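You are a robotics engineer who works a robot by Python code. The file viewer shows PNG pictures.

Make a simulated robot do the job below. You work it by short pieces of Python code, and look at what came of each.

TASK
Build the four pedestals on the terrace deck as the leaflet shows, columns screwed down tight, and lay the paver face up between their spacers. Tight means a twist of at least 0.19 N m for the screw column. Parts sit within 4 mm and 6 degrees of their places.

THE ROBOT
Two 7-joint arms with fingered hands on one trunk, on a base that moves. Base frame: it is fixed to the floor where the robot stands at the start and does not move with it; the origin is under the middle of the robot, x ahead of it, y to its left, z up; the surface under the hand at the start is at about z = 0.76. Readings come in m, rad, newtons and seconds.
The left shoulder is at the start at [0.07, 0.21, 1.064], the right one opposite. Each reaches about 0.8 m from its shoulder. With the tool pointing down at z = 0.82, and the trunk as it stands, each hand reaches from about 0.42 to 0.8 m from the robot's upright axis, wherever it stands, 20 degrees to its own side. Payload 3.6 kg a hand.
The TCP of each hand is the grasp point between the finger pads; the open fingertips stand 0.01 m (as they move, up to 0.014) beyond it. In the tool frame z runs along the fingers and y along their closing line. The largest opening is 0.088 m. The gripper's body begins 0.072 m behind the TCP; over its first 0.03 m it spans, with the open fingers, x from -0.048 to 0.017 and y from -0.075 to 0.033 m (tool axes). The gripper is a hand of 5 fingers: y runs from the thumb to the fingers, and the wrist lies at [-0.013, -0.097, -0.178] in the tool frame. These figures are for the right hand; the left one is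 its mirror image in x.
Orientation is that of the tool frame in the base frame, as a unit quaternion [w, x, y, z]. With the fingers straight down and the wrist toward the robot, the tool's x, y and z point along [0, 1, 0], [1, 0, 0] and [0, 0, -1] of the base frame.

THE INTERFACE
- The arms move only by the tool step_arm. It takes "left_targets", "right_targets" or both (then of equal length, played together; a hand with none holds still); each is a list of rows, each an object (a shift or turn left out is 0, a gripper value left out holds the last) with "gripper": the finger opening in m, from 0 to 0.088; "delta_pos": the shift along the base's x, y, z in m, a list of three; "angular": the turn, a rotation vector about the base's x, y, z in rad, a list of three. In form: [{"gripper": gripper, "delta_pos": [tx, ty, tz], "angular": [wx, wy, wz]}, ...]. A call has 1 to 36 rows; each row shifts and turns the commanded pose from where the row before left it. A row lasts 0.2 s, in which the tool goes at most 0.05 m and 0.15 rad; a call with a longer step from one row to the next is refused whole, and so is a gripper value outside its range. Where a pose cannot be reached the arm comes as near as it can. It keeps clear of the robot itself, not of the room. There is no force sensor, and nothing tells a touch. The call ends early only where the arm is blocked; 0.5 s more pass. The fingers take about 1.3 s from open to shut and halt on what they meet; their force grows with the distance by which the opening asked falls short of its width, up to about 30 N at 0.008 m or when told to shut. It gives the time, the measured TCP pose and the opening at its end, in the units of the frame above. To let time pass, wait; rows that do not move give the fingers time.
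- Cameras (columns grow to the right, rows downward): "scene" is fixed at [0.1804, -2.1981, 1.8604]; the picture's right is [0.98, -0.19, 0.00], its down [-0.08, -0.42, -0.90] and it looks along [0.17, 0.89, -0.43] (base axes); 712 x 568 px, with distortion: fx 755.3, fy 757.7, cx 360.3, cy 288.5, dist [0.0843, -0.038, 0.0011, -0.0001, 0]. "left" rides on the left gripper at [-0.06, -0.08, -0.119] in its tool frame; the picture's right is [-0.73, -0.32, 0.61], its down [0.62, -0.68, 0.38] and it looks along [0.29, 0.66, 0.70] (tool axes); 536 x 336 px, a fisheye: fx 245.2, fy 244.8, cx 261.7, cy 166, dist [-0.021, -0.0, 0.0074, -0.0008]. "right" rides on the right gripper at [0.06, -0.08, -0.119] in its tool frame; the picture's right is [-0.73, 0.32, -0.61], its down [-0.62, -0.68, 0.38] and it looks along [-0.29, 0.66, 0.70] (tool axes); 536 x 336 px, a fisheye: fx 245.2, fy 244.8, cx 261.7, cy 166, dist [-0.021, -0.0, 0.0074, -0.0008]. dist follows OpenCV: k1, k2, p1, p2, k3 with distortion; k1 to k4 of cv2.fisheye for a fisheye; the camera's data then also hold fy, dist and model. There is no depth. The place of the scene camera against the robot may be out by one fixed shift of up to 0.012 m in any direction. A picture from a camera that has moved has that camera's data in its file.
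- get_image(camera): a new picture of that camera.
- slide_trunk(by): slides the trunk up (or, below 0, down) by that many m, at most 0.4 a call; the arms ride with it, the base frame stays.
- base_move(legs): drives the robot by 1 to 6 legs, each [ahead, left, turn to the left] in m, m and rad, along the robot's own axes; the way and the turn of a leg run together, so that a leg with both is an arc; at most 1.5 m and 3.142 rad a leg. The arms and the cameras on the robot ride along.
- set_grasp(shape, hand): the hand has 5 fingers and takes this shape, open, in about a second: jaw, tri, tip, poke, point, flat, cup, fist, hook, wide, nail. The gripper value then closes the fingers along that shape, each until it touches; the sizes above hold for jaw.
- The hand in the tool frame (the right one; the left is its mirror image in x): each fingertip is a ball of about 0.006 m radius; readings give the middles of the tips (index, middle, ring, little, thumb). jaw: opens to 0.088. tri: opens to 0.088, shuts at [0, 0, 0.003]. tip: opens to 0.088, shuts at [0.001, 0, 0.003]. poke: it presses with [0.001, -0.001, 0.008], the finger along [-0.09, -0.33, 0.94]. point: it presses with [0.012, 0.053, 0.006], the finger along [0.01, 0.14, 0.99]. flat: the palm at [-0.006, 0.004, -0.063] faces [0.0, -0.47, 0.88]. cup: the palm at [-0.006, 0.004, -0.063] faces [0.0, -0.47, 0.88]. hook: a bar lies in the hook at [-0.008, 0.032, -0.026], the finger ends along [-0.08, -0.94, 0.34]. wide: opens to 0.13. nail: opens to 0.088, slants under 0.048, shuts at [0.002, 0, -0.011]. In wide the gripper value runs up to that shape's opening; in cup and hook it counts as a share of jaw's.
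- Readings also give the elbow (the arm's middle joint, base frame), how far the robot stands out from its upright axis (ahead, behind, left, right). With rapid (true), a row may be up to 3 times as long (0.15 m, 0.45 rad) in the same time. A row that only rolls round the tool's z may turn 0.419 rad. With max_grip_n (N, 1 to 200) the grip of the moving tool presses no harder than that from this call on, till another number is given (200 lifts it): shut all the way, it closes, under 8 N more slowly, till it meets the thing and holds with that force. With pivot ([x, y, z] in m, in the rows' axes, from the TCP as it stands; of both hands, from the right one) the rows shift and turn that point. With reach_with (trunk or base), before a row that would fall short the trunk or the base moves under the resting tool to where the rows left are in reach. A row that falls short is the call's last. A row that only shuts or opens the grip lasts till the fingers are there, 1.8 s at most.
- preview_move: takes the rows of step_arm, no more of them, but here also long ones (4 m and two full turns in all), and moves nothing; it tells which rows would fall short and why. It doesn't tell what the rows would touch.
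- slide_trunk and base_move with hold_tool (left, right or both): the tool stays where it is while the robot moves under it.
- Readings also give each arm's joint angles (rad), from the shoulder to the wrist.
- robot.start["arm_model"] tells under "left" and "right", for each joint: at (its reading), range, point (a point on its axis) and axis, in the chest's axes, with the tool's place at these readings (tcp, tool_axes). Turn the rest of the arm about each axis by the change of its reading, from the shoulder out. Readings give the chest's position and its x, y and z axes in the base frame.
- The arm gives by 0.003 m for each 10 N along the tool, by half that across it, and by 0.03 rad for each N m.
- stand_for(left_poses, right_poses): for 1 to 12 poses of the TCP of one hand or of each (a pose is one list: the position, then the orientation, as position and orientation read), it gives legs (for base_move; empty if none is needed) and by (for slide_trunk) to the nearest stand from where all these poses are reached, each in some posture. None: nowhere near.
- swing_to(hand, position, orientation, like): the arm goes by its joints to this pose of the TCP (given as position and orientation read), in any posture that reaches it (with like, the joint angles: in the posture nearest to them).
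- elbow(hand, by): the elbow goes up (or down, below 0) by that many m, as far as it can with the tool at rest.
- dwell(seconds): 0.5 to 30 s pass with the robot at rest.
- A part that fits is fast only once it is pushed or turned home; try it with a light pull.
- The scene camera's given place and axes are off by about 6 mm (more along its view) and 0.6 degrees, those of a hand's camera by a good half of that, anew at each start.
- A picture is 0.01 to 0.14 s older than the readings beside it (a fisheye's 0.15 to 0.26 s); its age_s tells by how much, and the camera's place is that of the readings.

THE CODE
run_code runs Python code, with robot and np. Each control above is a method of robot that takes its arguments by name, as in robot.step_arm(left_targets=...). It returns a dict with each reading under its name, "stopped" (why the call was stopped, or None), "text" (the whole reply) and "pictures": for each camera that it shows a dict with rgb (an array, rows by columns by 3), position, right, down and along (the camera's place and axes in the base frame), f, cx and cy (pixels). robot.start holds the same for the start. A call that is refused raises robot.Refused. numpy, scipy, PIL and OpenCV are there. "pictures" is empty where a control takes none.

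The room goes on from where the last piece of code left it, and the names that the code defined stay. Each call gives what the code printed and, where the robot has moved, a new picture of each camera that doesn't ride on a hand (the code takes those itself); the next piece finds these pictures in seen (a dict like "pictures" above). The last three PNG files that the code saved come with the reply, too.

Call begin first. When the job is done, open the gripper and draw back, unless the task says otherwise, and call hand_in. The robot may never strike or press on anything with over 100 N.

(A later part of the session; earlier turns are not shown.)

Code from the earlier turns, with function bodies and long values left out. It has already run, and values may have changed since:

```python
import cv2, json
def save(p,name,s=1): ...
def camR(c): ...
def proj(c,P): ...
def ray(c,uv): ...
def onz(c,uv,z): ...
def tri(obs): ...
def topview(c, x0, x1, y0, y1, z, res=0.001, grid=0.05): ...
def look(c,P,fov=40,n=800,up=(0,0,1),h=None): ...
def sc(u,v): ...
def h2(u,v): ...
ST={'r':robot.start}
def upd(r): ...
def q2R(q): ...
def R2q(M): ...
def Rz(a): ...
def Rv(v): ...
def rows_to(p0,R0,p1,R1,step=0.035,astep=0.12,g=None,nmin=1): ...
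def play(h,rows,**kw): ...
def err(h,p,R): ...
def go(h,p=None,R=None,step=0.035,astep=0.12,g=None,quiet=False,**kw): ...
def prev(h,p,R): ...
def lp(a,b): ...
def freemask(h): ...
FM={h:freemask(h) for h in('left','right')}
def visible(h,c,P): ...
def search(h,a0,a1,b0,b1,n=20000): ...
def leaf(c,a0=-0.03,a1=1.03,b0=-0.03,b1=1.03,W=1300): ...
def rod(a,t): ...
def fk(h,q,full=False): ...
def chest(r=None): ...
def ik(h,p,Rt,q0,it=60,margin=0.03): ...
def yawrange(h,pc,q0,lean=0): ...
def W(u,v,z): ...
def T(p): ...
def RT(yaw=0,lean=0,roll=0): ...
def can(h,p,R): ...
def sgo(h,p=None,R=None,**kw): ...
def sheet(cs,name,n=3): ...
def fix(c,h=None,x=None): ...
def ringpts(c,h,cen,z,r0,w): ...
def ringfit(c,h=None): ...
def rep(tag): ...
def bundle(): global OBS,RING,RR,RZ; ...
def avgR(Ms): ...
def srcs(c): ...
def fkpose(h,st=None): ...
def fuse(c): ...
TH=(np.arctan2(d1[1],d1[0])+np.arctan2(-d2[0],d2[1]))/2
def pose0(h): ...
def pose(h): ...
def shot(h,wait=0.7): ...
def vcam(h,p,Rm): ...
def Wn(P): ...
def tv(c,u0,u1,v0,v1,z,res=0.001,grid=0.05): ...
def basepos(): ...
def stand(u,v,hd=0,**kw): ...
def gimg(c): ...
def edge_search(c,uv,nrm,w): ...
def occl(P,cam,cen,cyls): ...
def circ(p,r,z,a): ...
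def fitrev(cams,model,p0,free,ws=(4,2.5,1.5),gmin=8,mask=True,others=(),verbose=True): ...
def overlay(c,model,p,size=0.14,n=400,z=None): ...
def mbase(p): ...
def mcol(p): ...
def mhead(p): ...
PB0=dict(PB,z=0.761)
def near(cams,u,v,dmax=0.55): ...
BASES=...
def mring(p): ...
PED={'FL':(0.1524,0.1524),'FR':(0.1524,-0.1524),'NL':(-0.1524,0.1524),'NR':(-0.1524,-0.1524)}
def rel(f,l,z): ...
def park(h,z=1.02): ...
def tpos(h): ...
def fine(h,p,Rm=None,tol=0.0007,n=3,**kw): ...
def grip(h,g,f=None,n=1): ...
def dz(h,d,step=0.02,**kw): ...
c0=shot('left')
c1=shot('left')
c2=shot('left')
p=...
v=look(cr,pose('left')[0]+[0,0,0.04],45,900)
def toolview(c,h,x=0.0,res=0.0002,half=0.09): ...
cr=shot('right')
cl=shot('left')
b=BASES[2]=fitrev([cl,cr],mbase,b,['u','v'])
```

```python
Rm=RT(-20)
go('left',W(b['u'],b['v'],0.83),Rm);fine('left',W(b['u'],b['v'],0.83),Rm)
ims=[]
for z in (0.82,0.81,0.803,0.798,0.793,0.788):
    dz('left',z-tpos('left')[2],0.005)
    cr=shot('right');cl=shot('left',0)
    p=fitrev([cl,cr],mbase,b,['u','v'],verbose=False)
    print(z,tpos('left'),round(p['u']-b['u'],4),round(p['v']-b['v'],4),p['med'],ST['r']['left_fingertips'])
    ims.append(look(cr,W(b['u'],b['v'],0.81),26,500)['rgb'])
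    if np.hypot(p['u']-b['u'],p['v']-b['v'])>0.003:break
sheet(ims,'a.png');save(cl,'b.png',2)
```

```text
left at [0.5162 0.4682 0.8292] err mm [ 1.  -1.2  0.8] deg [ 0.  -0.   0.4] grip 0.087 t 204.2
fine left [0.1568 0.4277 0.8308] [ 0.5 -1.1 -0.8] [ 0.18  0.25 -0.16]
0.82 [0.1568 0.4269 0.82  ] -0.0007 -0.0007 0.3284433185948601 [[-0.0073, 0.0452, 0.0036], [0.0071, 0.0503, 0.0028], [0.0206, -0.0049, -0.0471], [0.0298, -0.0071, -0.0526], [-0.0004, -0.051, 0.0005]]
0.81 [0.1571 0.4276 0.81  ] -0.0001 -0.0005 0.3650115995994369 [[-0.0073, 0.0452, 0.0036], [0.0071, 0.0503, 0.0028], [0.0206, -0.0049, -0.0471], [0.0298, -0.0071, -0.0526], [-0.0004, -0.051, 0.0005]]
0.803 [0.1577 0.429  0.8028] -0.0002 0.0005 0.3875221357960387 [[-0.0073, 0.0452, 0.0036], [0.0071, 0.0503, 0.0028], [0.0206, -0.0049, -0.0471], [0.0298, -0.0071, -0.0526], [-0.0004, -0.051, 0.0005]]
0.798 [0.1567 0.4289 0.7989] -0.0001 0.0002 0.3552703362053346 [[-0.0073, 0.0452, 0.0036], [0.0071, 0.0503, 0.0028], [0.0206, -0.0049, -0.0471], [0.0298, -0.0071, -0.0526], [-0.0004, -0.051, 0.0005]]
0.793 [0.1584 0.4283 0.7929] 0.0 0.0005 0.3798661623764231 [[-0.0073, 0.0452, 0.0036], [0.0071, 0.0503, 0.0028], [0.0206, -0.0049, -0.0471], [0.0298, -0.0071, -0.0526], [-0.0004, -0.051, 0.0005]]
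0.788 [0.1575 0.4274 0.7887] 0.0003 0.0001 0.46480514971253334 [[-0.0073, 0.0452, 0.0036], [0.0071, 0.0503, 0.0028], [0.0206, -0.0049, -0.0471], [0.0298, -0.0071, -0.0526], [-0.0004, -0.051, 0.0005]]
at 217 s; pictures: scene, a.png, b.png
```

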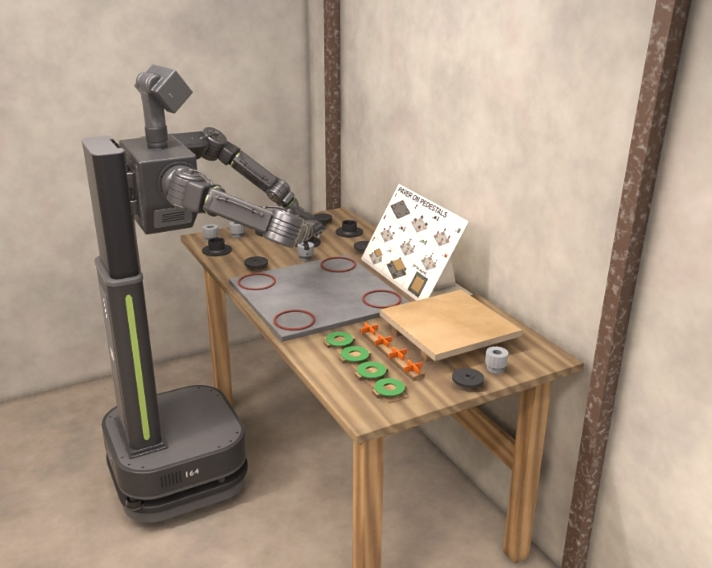

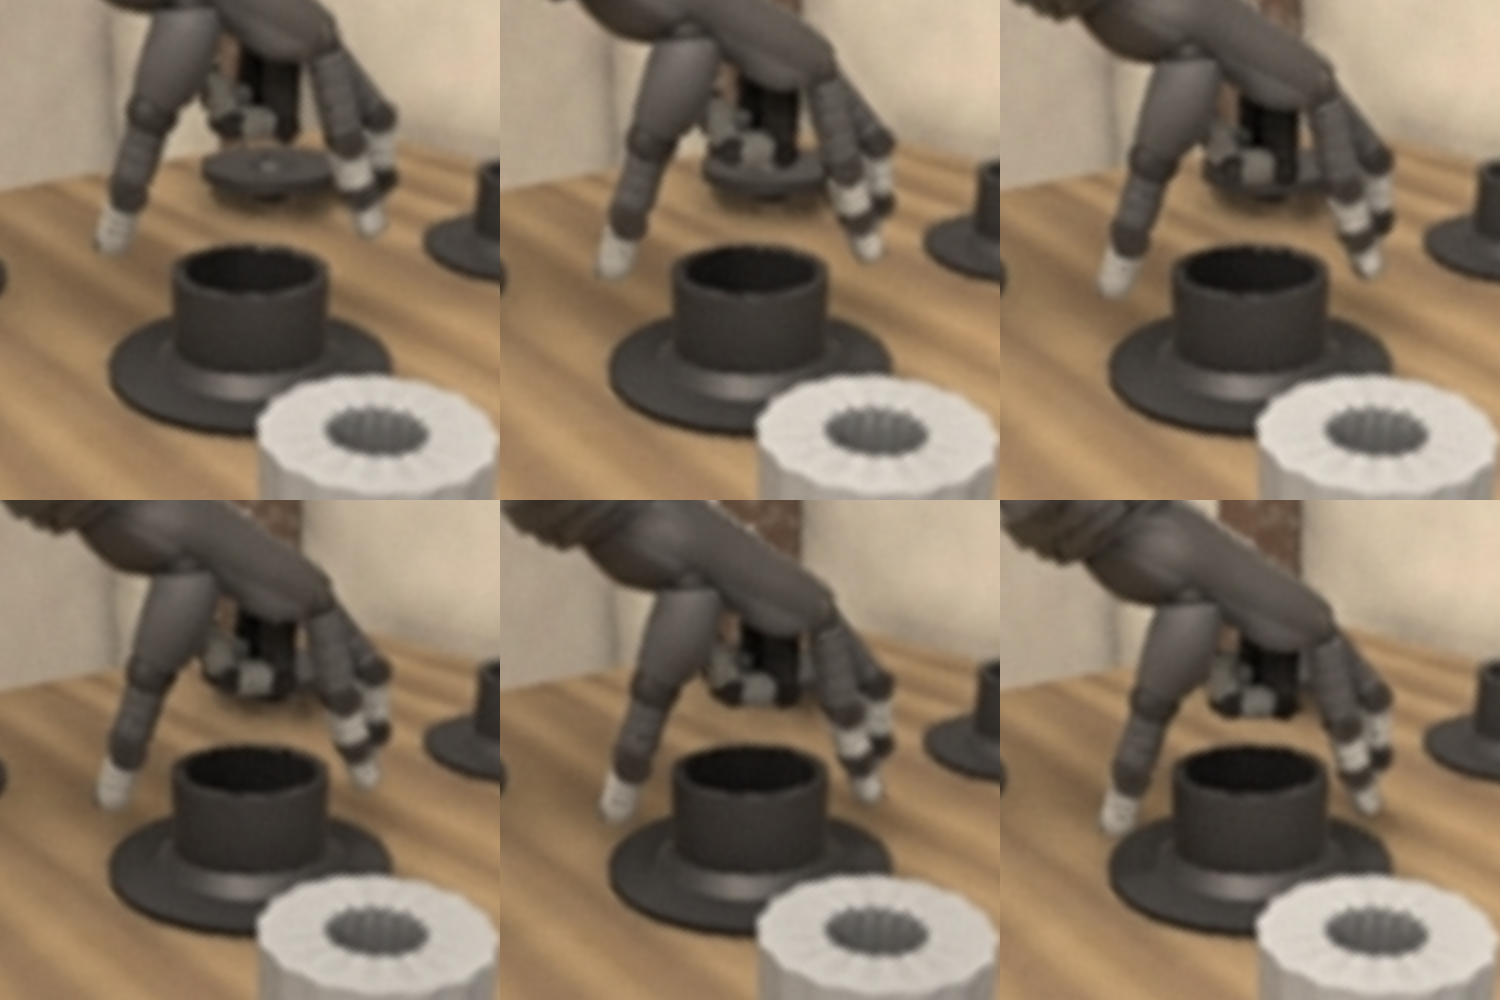

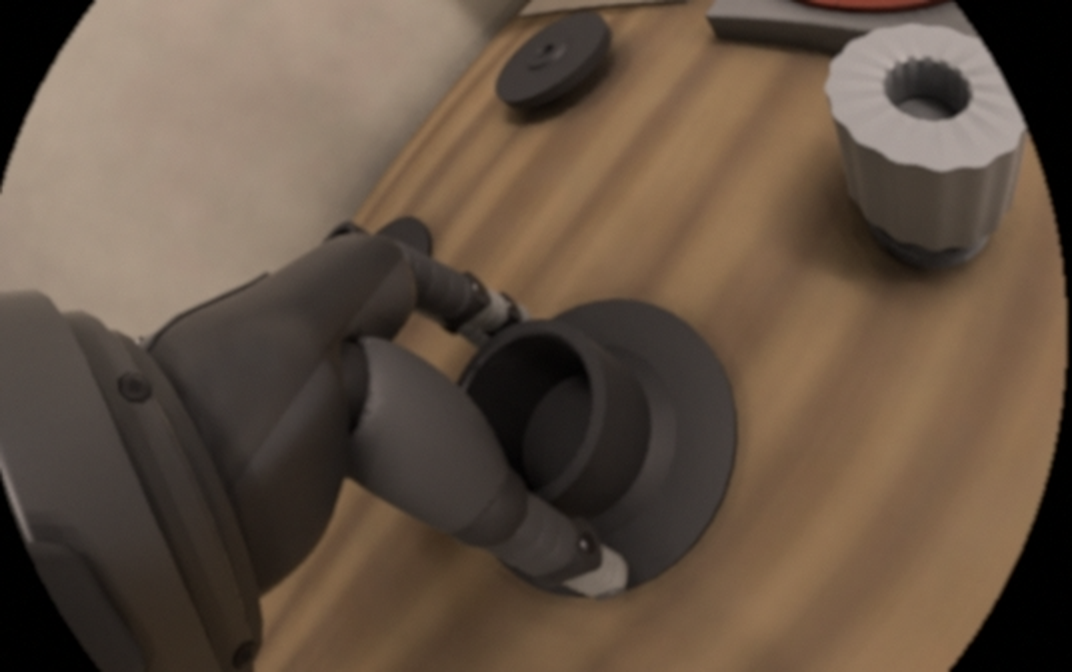

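```python
grip('left',0.0,12)
cr=shot('right');cl=shot('left',0)
p=fitrev([cl,cr],mbase,b,['u','v','z'])
print(tpos('left'))
ims=[look(cr,W(b['u'],b['v'],0.81),26,500)['rgb']]
if ST['r']['left_grip_width']>0.05:
    dz('left',0.04,0.008)
    cr=shot('right');cl2=shot('left',0)
    p=fitrev([cl2,cr],mbase,dict(p,z=p['z']+0.04),['u','v','z']);print(tpos('left'),ST['r']['left_grip_width'])
    ims.append(look(cr,W(b['u'],b['v'],0.83),26,500)['rgb']);ims.append(overlay(cl2,mbase,p,n=500))
sheet(ims,'a.png');save(cl2,'b.png',2)
```

```text
grip 0.0576 [[-0.006, 0.0368, 0.005], [0.007, 0.0333, 0.0031], [0.0214, -0.0046, -0.0546], [0.0294, -0.0058, -0.0586], [-0.0009, -0.0312, 0.003]]
{'u': 0.1583, 'v': 0.425, 'z': 0.7624, 'n': 174, 'med': 0.4734}
[0.1573 0.4275 0.7882]
{'u': 0.1592, 'v': 0.4252, 'z': 0.8026, 'n': 193, 'med': 0.3183}
[0.1581 0.428  0.8293] 0.0571
at 223 s; pictures: scene, a.png, b.png
```

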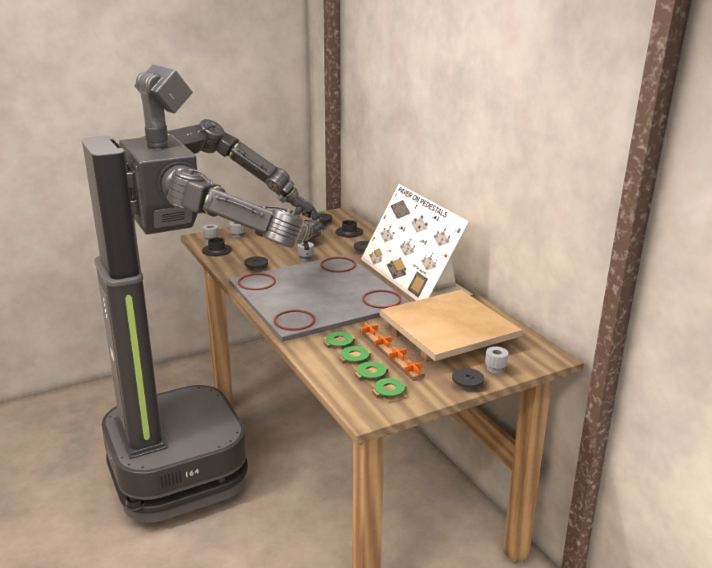

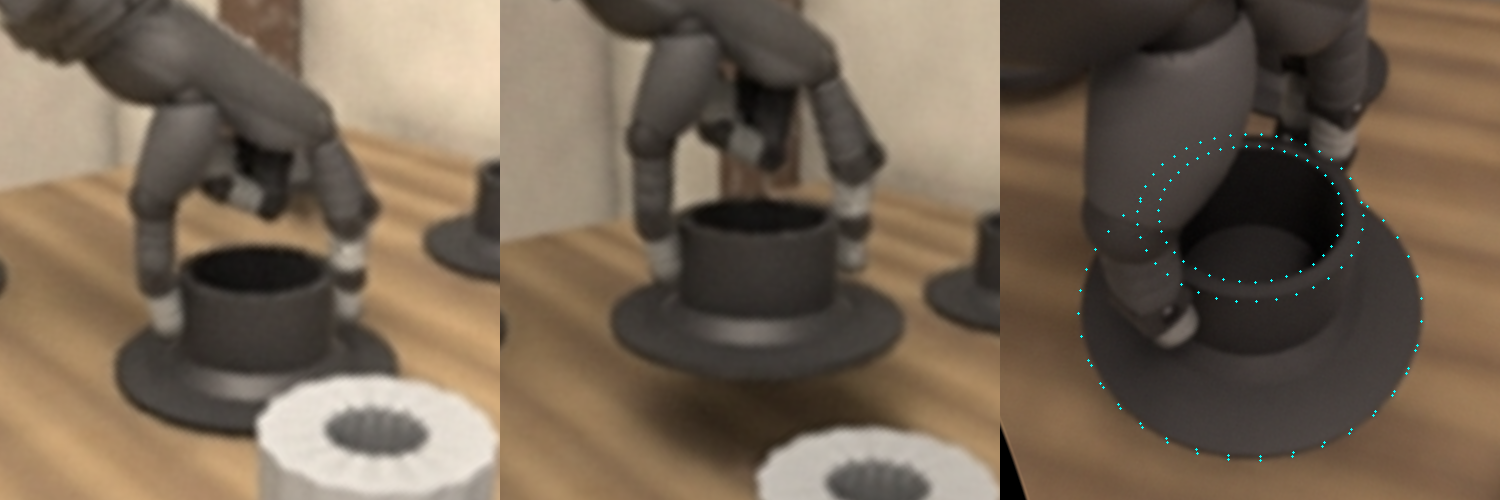

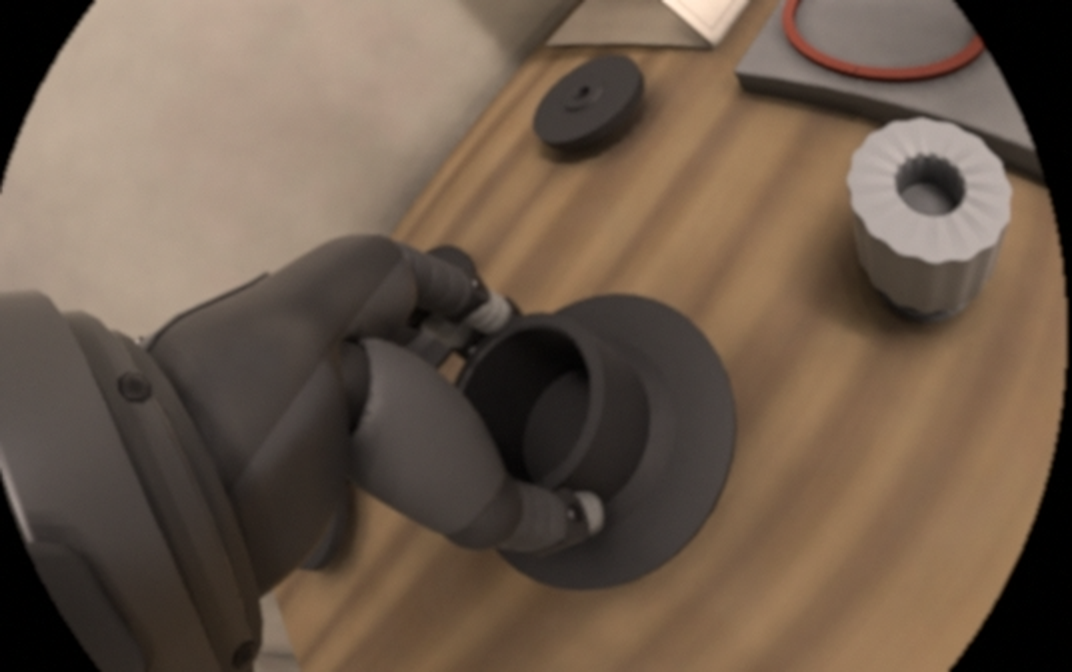

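```python
def circ(p,r,z,a):
    P=np.c_[r*np.cos(a),r*np.sin(a),np.full(len(a),z-p['z'])]
    if 'tu' in p: P=P@Rv([-p['tv']*10,p['tu']*10,0]).T   # tu,tv: lean of the axis toward u, v in units of 10 rad
    return P+[p['u'],p['v'],p['z']]
def handmask(h,poly):
    m=np.zeros((336,536),np.uint8);cv2.circle(m,(262,166),265,1,-1);poly=np.array(poly)
    if h=='right': poly=np.c_[524-poly[:,0],poly[:,1]]
    cv2.fillPoly(m,[poly.astype(np.int32)],0);m[:4]=0;m[-4:]=0;return m
HP=[[0,140],[40,140],[75,160],[135,128],[190,112],[222,126],[262,150],[258,160],[236,180],[232,192],[248,212],[262,238],[305,242],[306,266],[272,282],[236,280],[182,250],[145,300],[145,336],[0,336]]
HM={h:handmask(h,HP) for h in('left','right')}
def vis2(c,P):
    h=c['hand'];M=HM[h] if c['state'][h+'_grip_width']<0.075 else FM[h]
    uv=np.round(proj(c,P)).astype(int);ok=(uv[...,0]>=0)&(uv[...,0]<536)&(uv[...,1]>=0)&(uv[...,1]<336)
    out=np.zeros(ok.shape,bool);out[ok]=M[uv[ok][:,1],uv[ok][:,0]]>0;return out
def tilt(p): return np.round(np.degrees([p['tu']*10,p['tv']*10]),2)
def totool(c,p):
    P=W(p['u'],p['v'],p['z']);ax=Rz(TH)@Rv([-p.get('tv',0)*10,p.get('tu',0)*10,0])@[0,0,1]
    return c['Rm'].T@(P-c['P']),c['Rm'].T@ax
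def fromtool(Pt,Rt,off,ax,p):
    P=T(Pt+Rt@off);a=Rz(-TH)@Rt@ax;return dict(p,u=P[0],v=P[1],z=P[2],tu=a[0]/10,tv=a[1]/10)
F5=['u','v','z','tu','tv']
for cams in([cl2],[cl2,cr]):
    q=fitrev(cams,mbase,dict(p,tu=0,tv=0),F5,mask=vis2);print(tilt(q),totool(cl2,q))
OFF,AX=totool(cl2,q)
dz('left',0.09,0.025)
sgo('right',W(0.0,0.10,0.98),RT(20,15));park('right')
stand(-0.46,-0.08)
def place_pose(u,v,z,yaw,off,ax,lean=0):
    Rm=RT(yaw,lean);a=Rm@ax;w=np.cross(a,[0,0,1]);Rm=Rv(w/max(np.linalg.norm(w),1e-9)*np.arcsin(min(1,np.linalg.norm(w))))@Rm
    return W(u,v,z)-Rm@off,Rm
u,v=PED['FR']
P,Rm=place_pose(u,v,0.87,-25,OFF,AX);sgo('left',P,Rm)
sgo('right',W(0.03,-0.39,0.90),RT(42,30))
P,Rm=place_pose(u,v,0.81,-25,OFF,AX);sgo('left',P,Rm,step=0.015)
cr=shot('right');cl=shot('left',0)
q=fitrev([cl,cr],mbase,fromtool(cl['P'],cl['Rm'],OFF,AX,q),F5,mask=vis2);print(tilt(q),totool(cl,q))
save(np.hstack([cr['rgb'],cl['rgb']]),'a.png',1.5)
sheet([overlay(c,mbase,q,0.18,600) for c in(cr,cl)],'b.png',2)
```

```text
{'u': 0.16, 'v': 0.425, 'z': 0.8011, 'tu': -0.0001, 'tv': -0.0001, 'n': 83, 'med': 0.1053}
[-0.07 -0.04] (array([-0.0023,  0.0026,  0.0281]), array([-0.0037,  0.0046, -1.    ]))
{'u': 0.1592, 'v': 0.4252, 'z': 0.8023, 'tu': 0.0003, 'tv': -0.0003, 'n': 217, 'med': 0.3145}
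[ 0.15 -0.17] (array([-0.0024,  0.0019,  0.0268]), array([-0.0045,  0.009 , -0.9999]))
right at [0.4637 0.1112 0.9775] err mm [ 1.4 -2.7  2.5] deg [-0.3  0.2 -0.1] grip 0.0876 t 225.6
right at [ 0.5364 -0.0949  1.0236] err mm [ 2.   1.8 -3.6] deg [-0.1  0.1 -0. ] grip 0.0876 t 227.5
base [-0.463 -0.085 -1.078]
left at [ 0.6839 -0.083   0.8969] err mm [ 0.4 -0.9 -0.1] deg [ 0.1 -0.1 -0. ] grip 0.0571 t 232.1
right at [ 0.6416 -0.3478  0.9004] err mm [-1.2 -2.2 -0.4] deg [-0.2  0.1  0.2] grip 0.0876 t 234.9
left at [ 0.6833 -0.084   0.836 ] err mm [1.  0.  0.7] deg [-0.2  0.2 -0. ] grip 0.0563 t 236.6
{'u': 0.1497, 'v': -0.1537, 'z': 0.8095, 'tu': 0.0016, 'tv': 0.0002, 'n': 195, 'med': 0.3767}
[0.93 0.14] (array([-0.0038,  0.0008,  0.0266]), array([ 0.0081,  0.0247, -0.9997]))
at 237 s; pictures: scene, a.png, b.png
```

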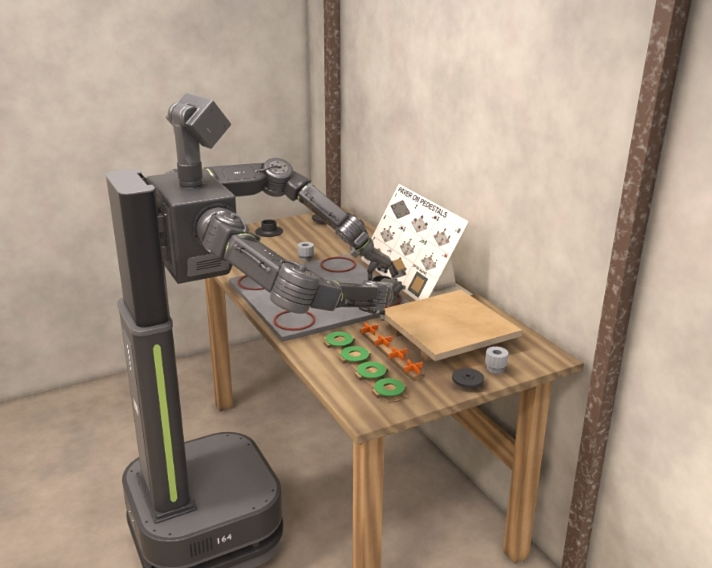

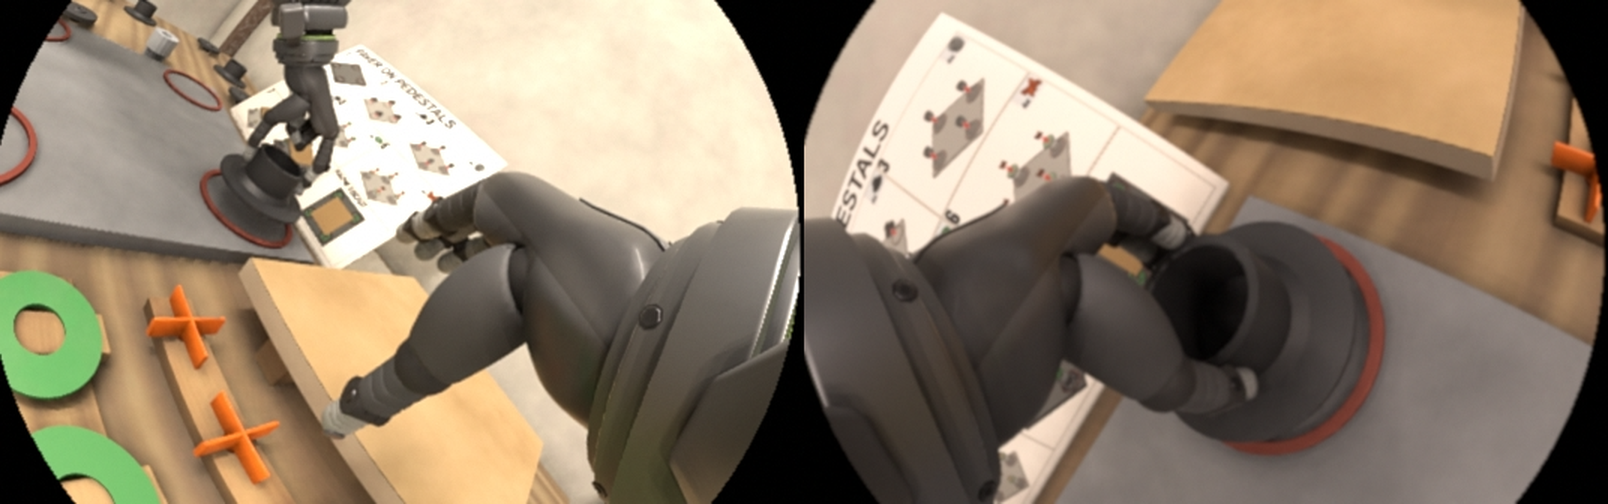

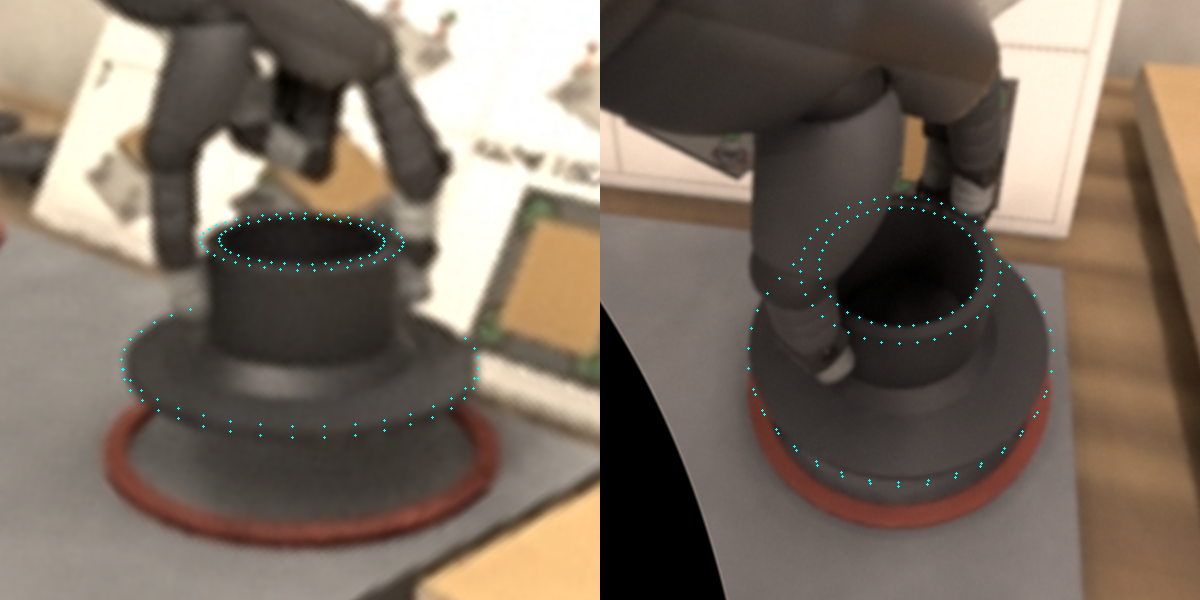

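```python
def crop(c,s=4,g=0.6):
    x0,x1=(190,400) if c['hand']=='left' else (124,334)
    im=(255*(c['rgb'][120:320,x0:x1]/255.)**g).astype(np.uint8);return cv2.resize(im,None,fx=s,fy=s,interpolation=cv2.INTER_CUBIC)
print(ST['r']['left_fingertips'],cl2['state']['left_fingertips'])
q1=fitrev([cl],mbase,dict(q,u=q['u']+0.002,z=q['z']+0.002),F5,mask=vis2,gmin=3,ws=(5,3,2,1.5));print(tilt(q1),totool(cl,q1))
q2=fitrev([cl,cr],mbase,q1,F5,mask=vis2,gmin=3,ws=(2,1.5));print(tilt(q2),totool(cl,q2))
save(np.hstack([crop(cl2),crop(cl)]),'a.png')
sheet([overlay(c,mbase,q2,0.18,600) for c in(cr,cl)],'b.png',2)
```

```text
[[-0.0083, 0.0365, 0.0046], [0.0078, 0.0332, 0.0028], [0.0209, -0.004, -0.0551], [0.0305, -0.0061, -0.0595], [-0.0012, -0.031, 0.002]] [[-0.0072, 0.0362, 0.0052], [0.007, 0.0333, 0.0031], [0.0209, -0.004, -0.0551], [0.0305, -0.0061, -0.0595], [-0.0004, -0.0308, 0.003]]
{'u': 0.1522, 'v': -0.1529, 'z': 0.808, 'tu': -0.0008, 'tv': -0.0018, 'n': 84, 'med': 0.1486}
[-0.43 -1.05] (array([-0.0021,  0.0028,  0.0281]), array([-0.0208,  0.012 , -0.9997]))
{'u': 0.151, 'v': -0.1532, 'z': 0.8089, 'tu': 0.0005, 'tv': -0.0009, 'n': 206, 'med': 0.3637}
[ 0.28 -0.53] (array([-0.0029,  0.0018,  0.0272]), array([-0.0072,  0.0194, -0.9998]))
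at 237 s; pictures: a.png, b.png
```

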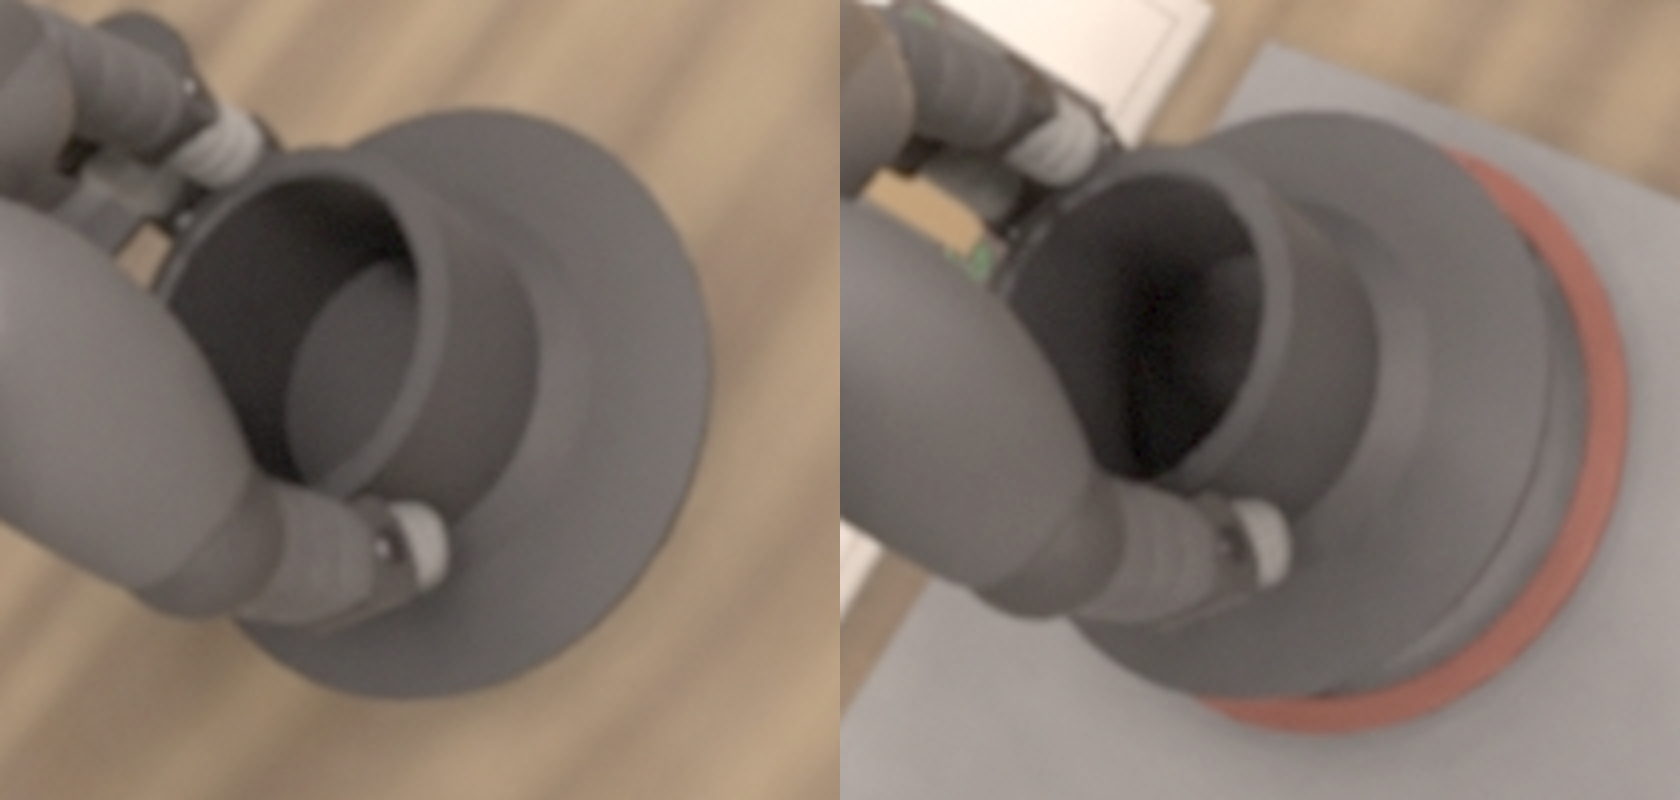

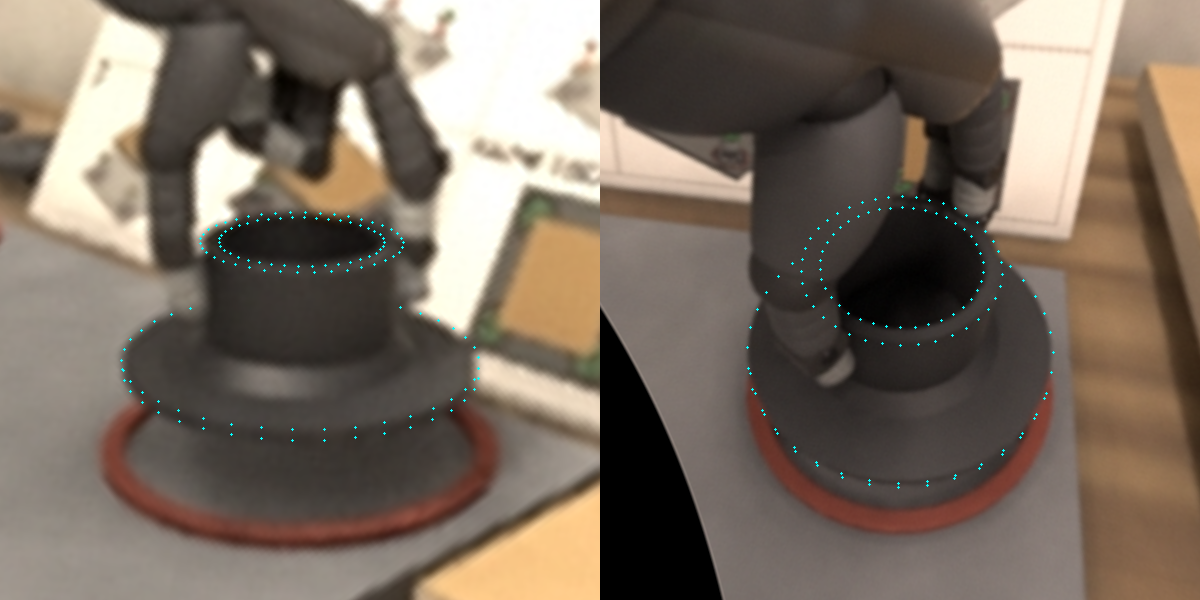

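```python
PR0=dict(u=0,v=0,z=0.7796,h=0.0027,ri=0.0556,ro=0.0632)
def mringo(p): return [(p['ro'],p['z']+p['h'],'far'),(p['ro'],p['z'],'near')],[]
def nudge(h,du=0,dv=0,dz_=0,w=None,**kw):
    row=dict(delta_pos=(Rz(TH)@[du,dv,dz_]).tolist())
    if w is not None: row['angular']=(Rz(TH)@np.array(w)).tolist()
    return play(h,[row],**kw)
def meas_base(q,cams,uv):
    out=[]
    for c in cams:
        a=fitrev([c],mbase,q,['u','v'],mask=vis2,gmin=3,ws=(2.5,1.5),verbose=False)
        r_=fitrev([c],mringo,dict(PR0,u=uv[0],v=uv[1]),['u','v'],mask=vis2,gmin=10,ws=(2.5,1.5),others=[((q['u'],q['v']),mbase(q)[1])],verbose=False)
        out.append([a['u']-r_['u'],a['v']-r_['v']]);print(c['hand'],'base',np.round([a['u']-uv[0],a['v']-uv[1]],4),'ring',np.round([r_['u']-uv[0],r_['v']-uv[1]],4),a['n'],r_['n'])
    return np.array(out)
OFF=np.array([-0.0024,0.0023,0.0274]);AX=np.array([-0.012,0.012,-0.9998])
P,Rm=place_pose(u,v,0.788,-25,OFF,AX);go('left',P,Rm,step=0.005);fine('left',P,Rm)
cr=shot('right');cl=shot('left',0)
q=fromtool(cl['P'],cl['Rm'],OFF,AX,q);print(q['u'],q['v'],q['z'])
meas_base(q,[cl,cr],(u,v))
sheet([overlay(c,mbase,q,0.16,700) for c in(cr,cl)],'b.png',2)
```

```text
left at [ 0.6841 -0.0839  0.8156] err mm [-0.3  0.3 -0.2] deg [-0.2 -0.2 -0.1] grip 0.0576 t 238.9
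fine left [ 0.1515 -0.1491  0.8157] [-0.4  0.2 -0.3] [-0.2  -0.18 -0.03]
0.15277257914722295 -0.1523592906529268 0.7881446376054778
left base [0.0002 0.0005] ring [-0.0005  0.0004] 77 40
right base [0.0026 0.0039] ring [-0.0009 -0.0002] 139 40
at 240 s; pictures: scene, b.png
```

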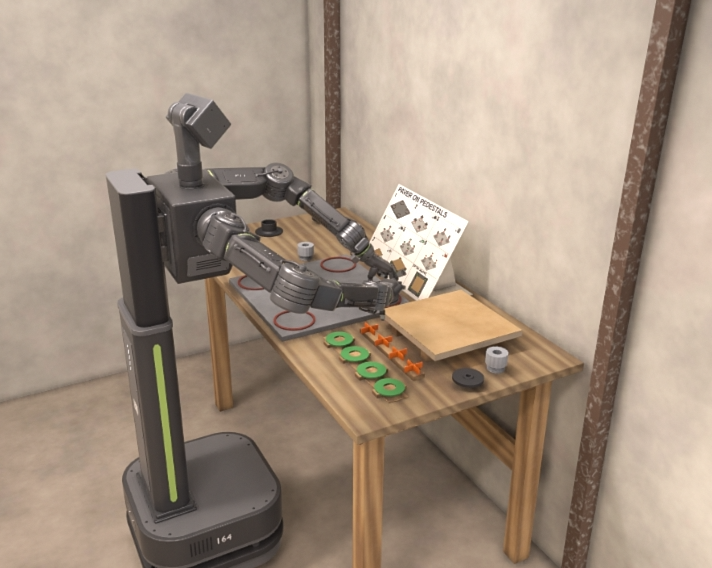

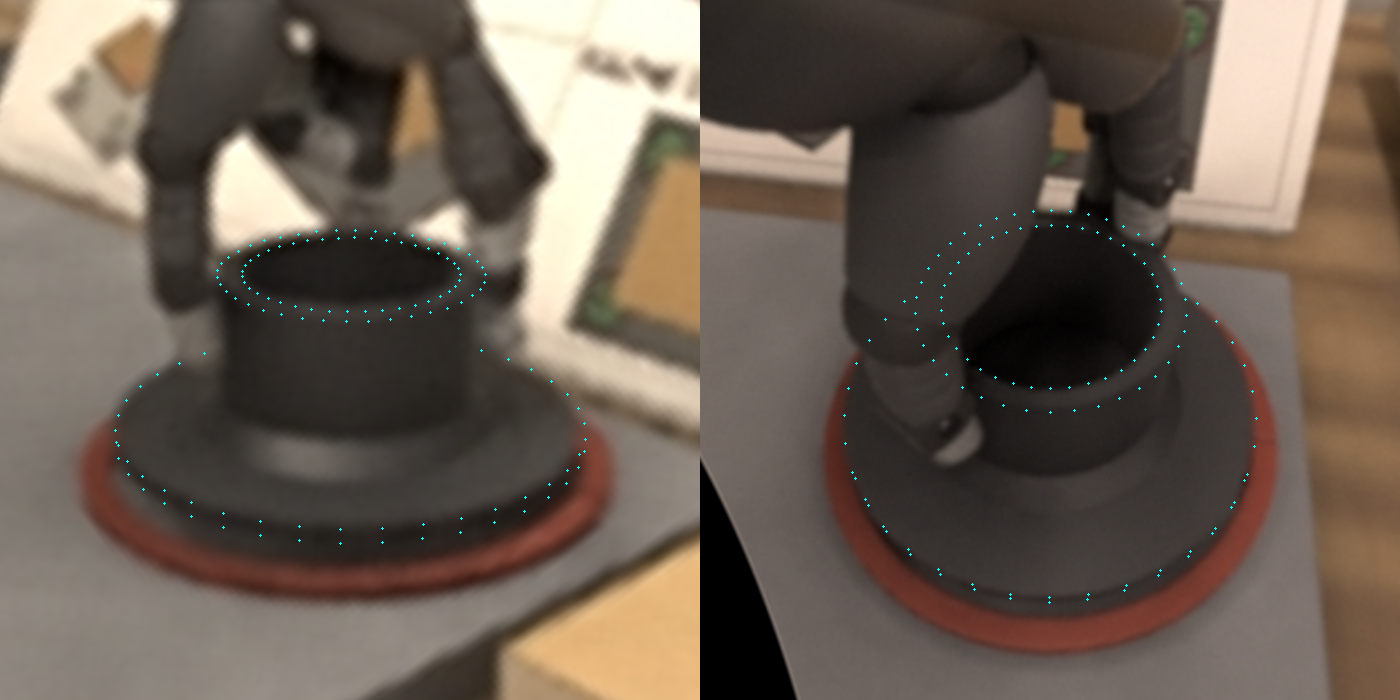

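```python
def creep(h,steps,**kw):
    for d in steps:
        nudge(h,0,0,d,**kw);upd(robot.dwell(seconds=0.5))
        print(' dz',d,tpos(h),ST['r'][h+'_grip_width'],[t[2] for t in ST['r'][h+'_fingertips']])
nudge('left',-0.0005,0,-0.003)
creep('left',[-0.003,-0.002,-0.002,-0.002,-0.001])
cr=shot('right');cl=shot('left',0)
q=fitrev([cl,cr],mbase,dict(q,u=u,v=v,z=0.78,tu=0,tv=0),F5,mask=vis2,gmin=3,ws=(2.5,1.5));print(tilt(q))
sheet([overlay(c,mbase,q,0.16,700) for c in(cr,cl)],'b.png',2)
```

```text
dz -0.003 [ 0.1515 -0.1491  0.8092] 0.0579 [0.0047, 0.0032, -0.0551, -0.0595, 0.0033]
 dz -0.002 [ 0.1512 -0.148   0.8072] 0.0579 [0.0047, 0.0032, -0.0551, -0.0595, 0.0033]
 dz -0.002 [ 0.1515 -0.1477  0.8065] 0.0578 [0.0046, 0.0029, -0.0551, -0.0595, 0.0033]
 dz -0.002 [ 0.1524 -0.1475  0.806 ] 0.0579 [0.0046, 0.0029, -0.0551, -0.0595, 0.0033]
 dz -0.001 [ 0.1523 -0.1479  0.8057] 0.0579 [0.0046, 0.0029, -0.0551, -0.0595, 0.0033]
{'u': 0.1511, 'v': -0.1523, 'z': 0.7812, 'tu': -0.0002, 'tv': 0.0008, 'n': 206, 'med': 0.3444}
[-0.11  0.47]
at 247 s; pictures: scene, b.png
```

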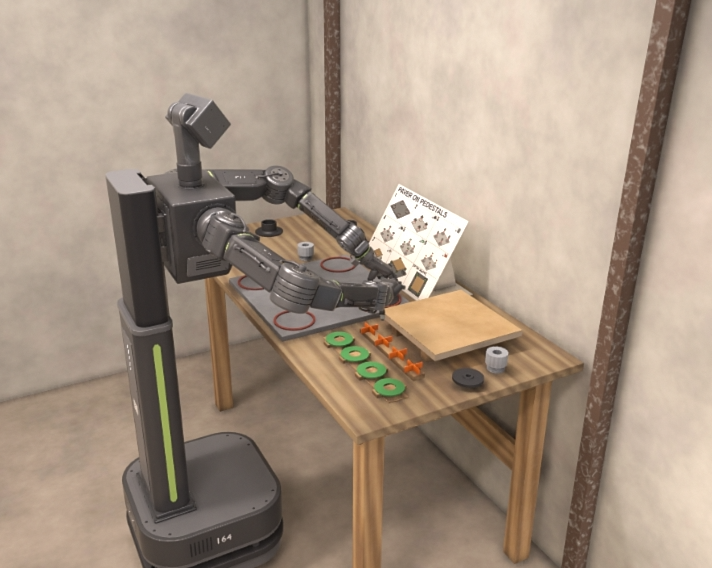

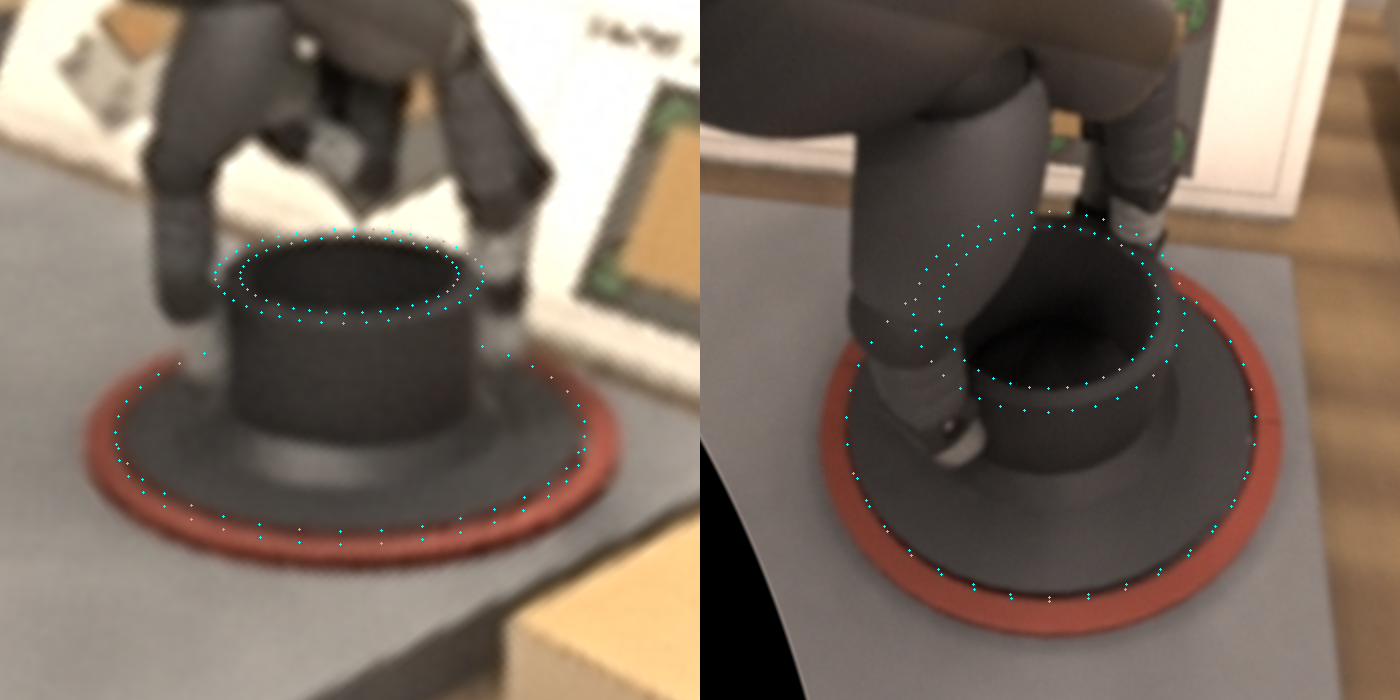

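```python
creep('left',[0.003,0.002,0.002])
cr=shot('right');cl=shot('left',0)
q=fitrev([cl,cr],mbase,dict(q,u=u,v=v,z=0.782,tu=0,tv=0),F5,mask=vis2,gmin=3,ws=(2.5,1.5));print(tilt(q))
sheet([look(c,W(u,v,0.795),np.degrees(0.16/np.linalg.norm(W(u,v,0.795)-c['position'])),700)['rgb'] for c in(cr,cl)],'b.png',2)
```

```text
dz 0.003 [ 0.1525 -0.1477  0.8062] 0.0579 [0.0046, 0.0029, -0.0551, -0.0595, 0.0033]
 dz 0.002 [ 0.1525 -0.1487  0.8067] 0.0573 [0.0047, 0.0029, -0.0551, -0.0595, 0.0033]
 dz 0.002 [ 0.1526 -0.1492  0.8093] 0.0586 [0.0051, 0.0033, -0.0551, -0.0595, 0.0033]
{'u': 0.151, 'v': -0.1531, 'z': 0.7833, 'tu': 0.0018, 'tv': 0.0008, 'n': 212, 'med': 0.3126}
[1.03 0.44]
at 250 s; pictures: scene, b.png
```

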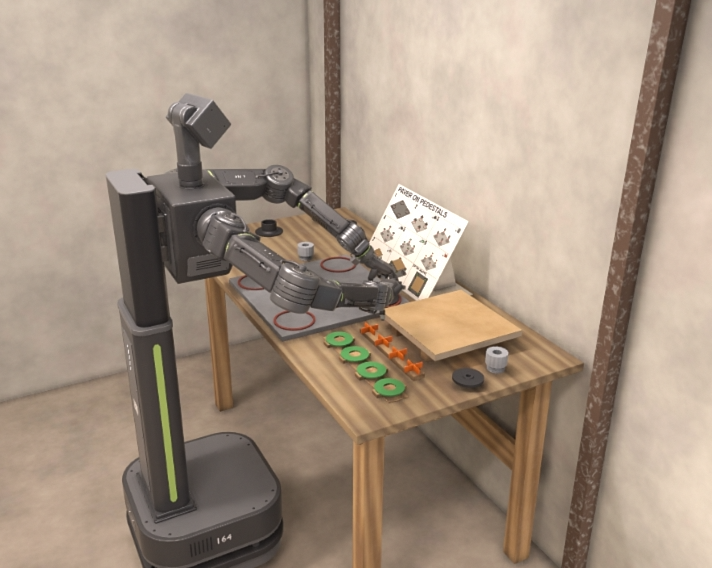

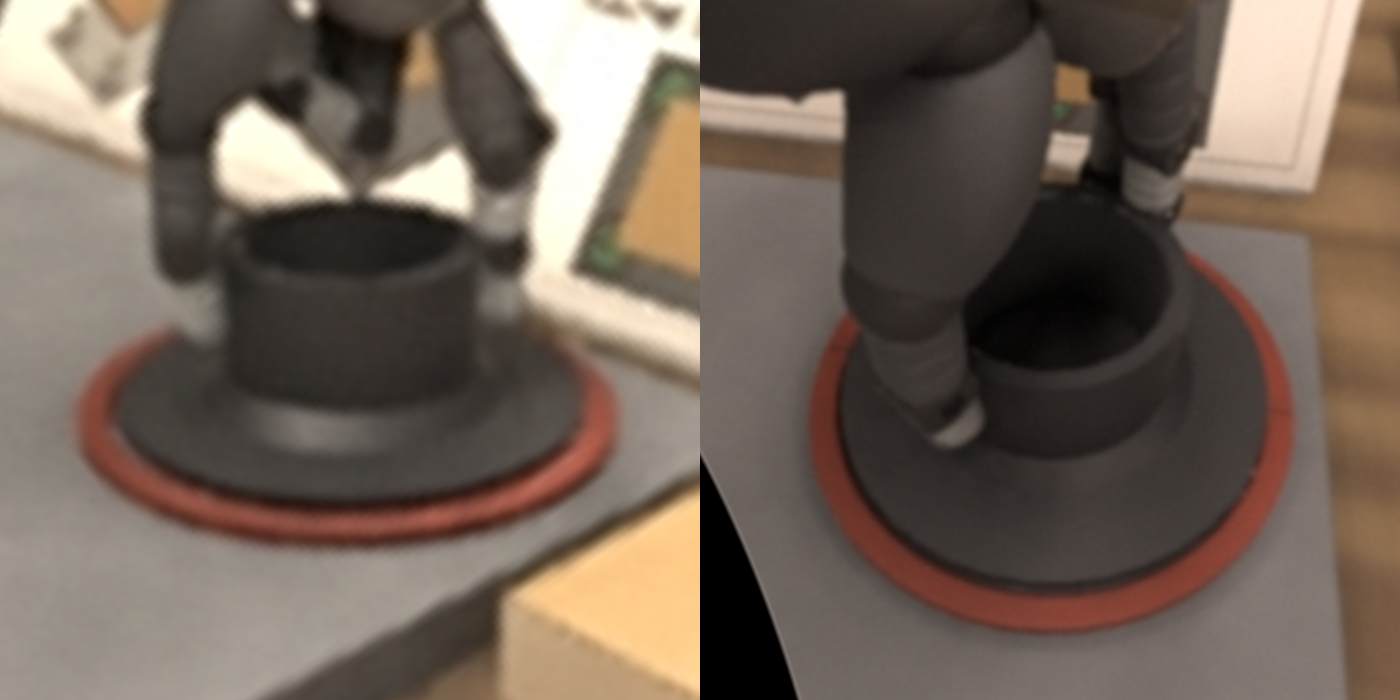

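```python
creep('left',[-0.002,-0.002,-0.001])
grip('left',0.088)
dz('left',0.02,0.005);dz('left',0.05,0.015)
cr=shot('right');cl=shot('left',0)
def mbase2(p):
    z=p['z'];return [(p['rc'],z+p['h'],'far'),(p['ri'],z+p['h'],'all'),(p['rf'],z+p['hf'],'all')],[(p['rf'],z,z+p['hf']),(p['rc'],z,z+p['h'])]
q=fitrev([cl,cr],mbase2,dict(PB0,u=u,v=v,z=0.7795,tu=0,tv=0),F5,mask=vis2,gmin=3,ws=(2.5,1.5));print(tilt(q))
def lk(c,P,size=0.16,n=700):
    P=W(*P);d=np.linalg.norm(P-c['position']);up=(0,0,1) if abs((P-c['position'])[2])/d<0.95 else Rz(TH)[:,0]
    return look(c,P,np.degrees(size/d),n,up=up)['rgb']
sheet([lk(c,(u,v,0.795)) for c in(cr,cl)],'b.png',2)
```

```text
dz -0.002 [ 0.1507 -0.1495  0.8066] 0.0594 [0.0051, 0.0033, -0.0551, -0.0595, 0.0033]
 dz -0.002 [ 0.151  -0.1492  0.8062] 0.0585 [0.0051, 0.0033, -0.0551, -0.0595, 0.0033]
 dz -0.001 [ 0.1512 -0.1489  0.8064] 0.0578 [0.0059, 0.0033, -0.0551, -0.0595, 0.0033]
grip 0.0877 [[-0.0082, 0.0487, 0.0022], [0.0076, 0.0503, 0.0039], [0.0219, -0.0054, -0.0471], [0.0316, -0.0066, -0.0528], [-0.0001, -0.0505, 0.0019]]
{'u': 0.1504, 'v': -0.1535, 'z': 0.7809, 'tu': -0.0009, 'tv': 0.0006, 'n': 263, 'med': 0.3049}
[-0.5   0.36]
at 259 s; pictures: scene, b.png
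```

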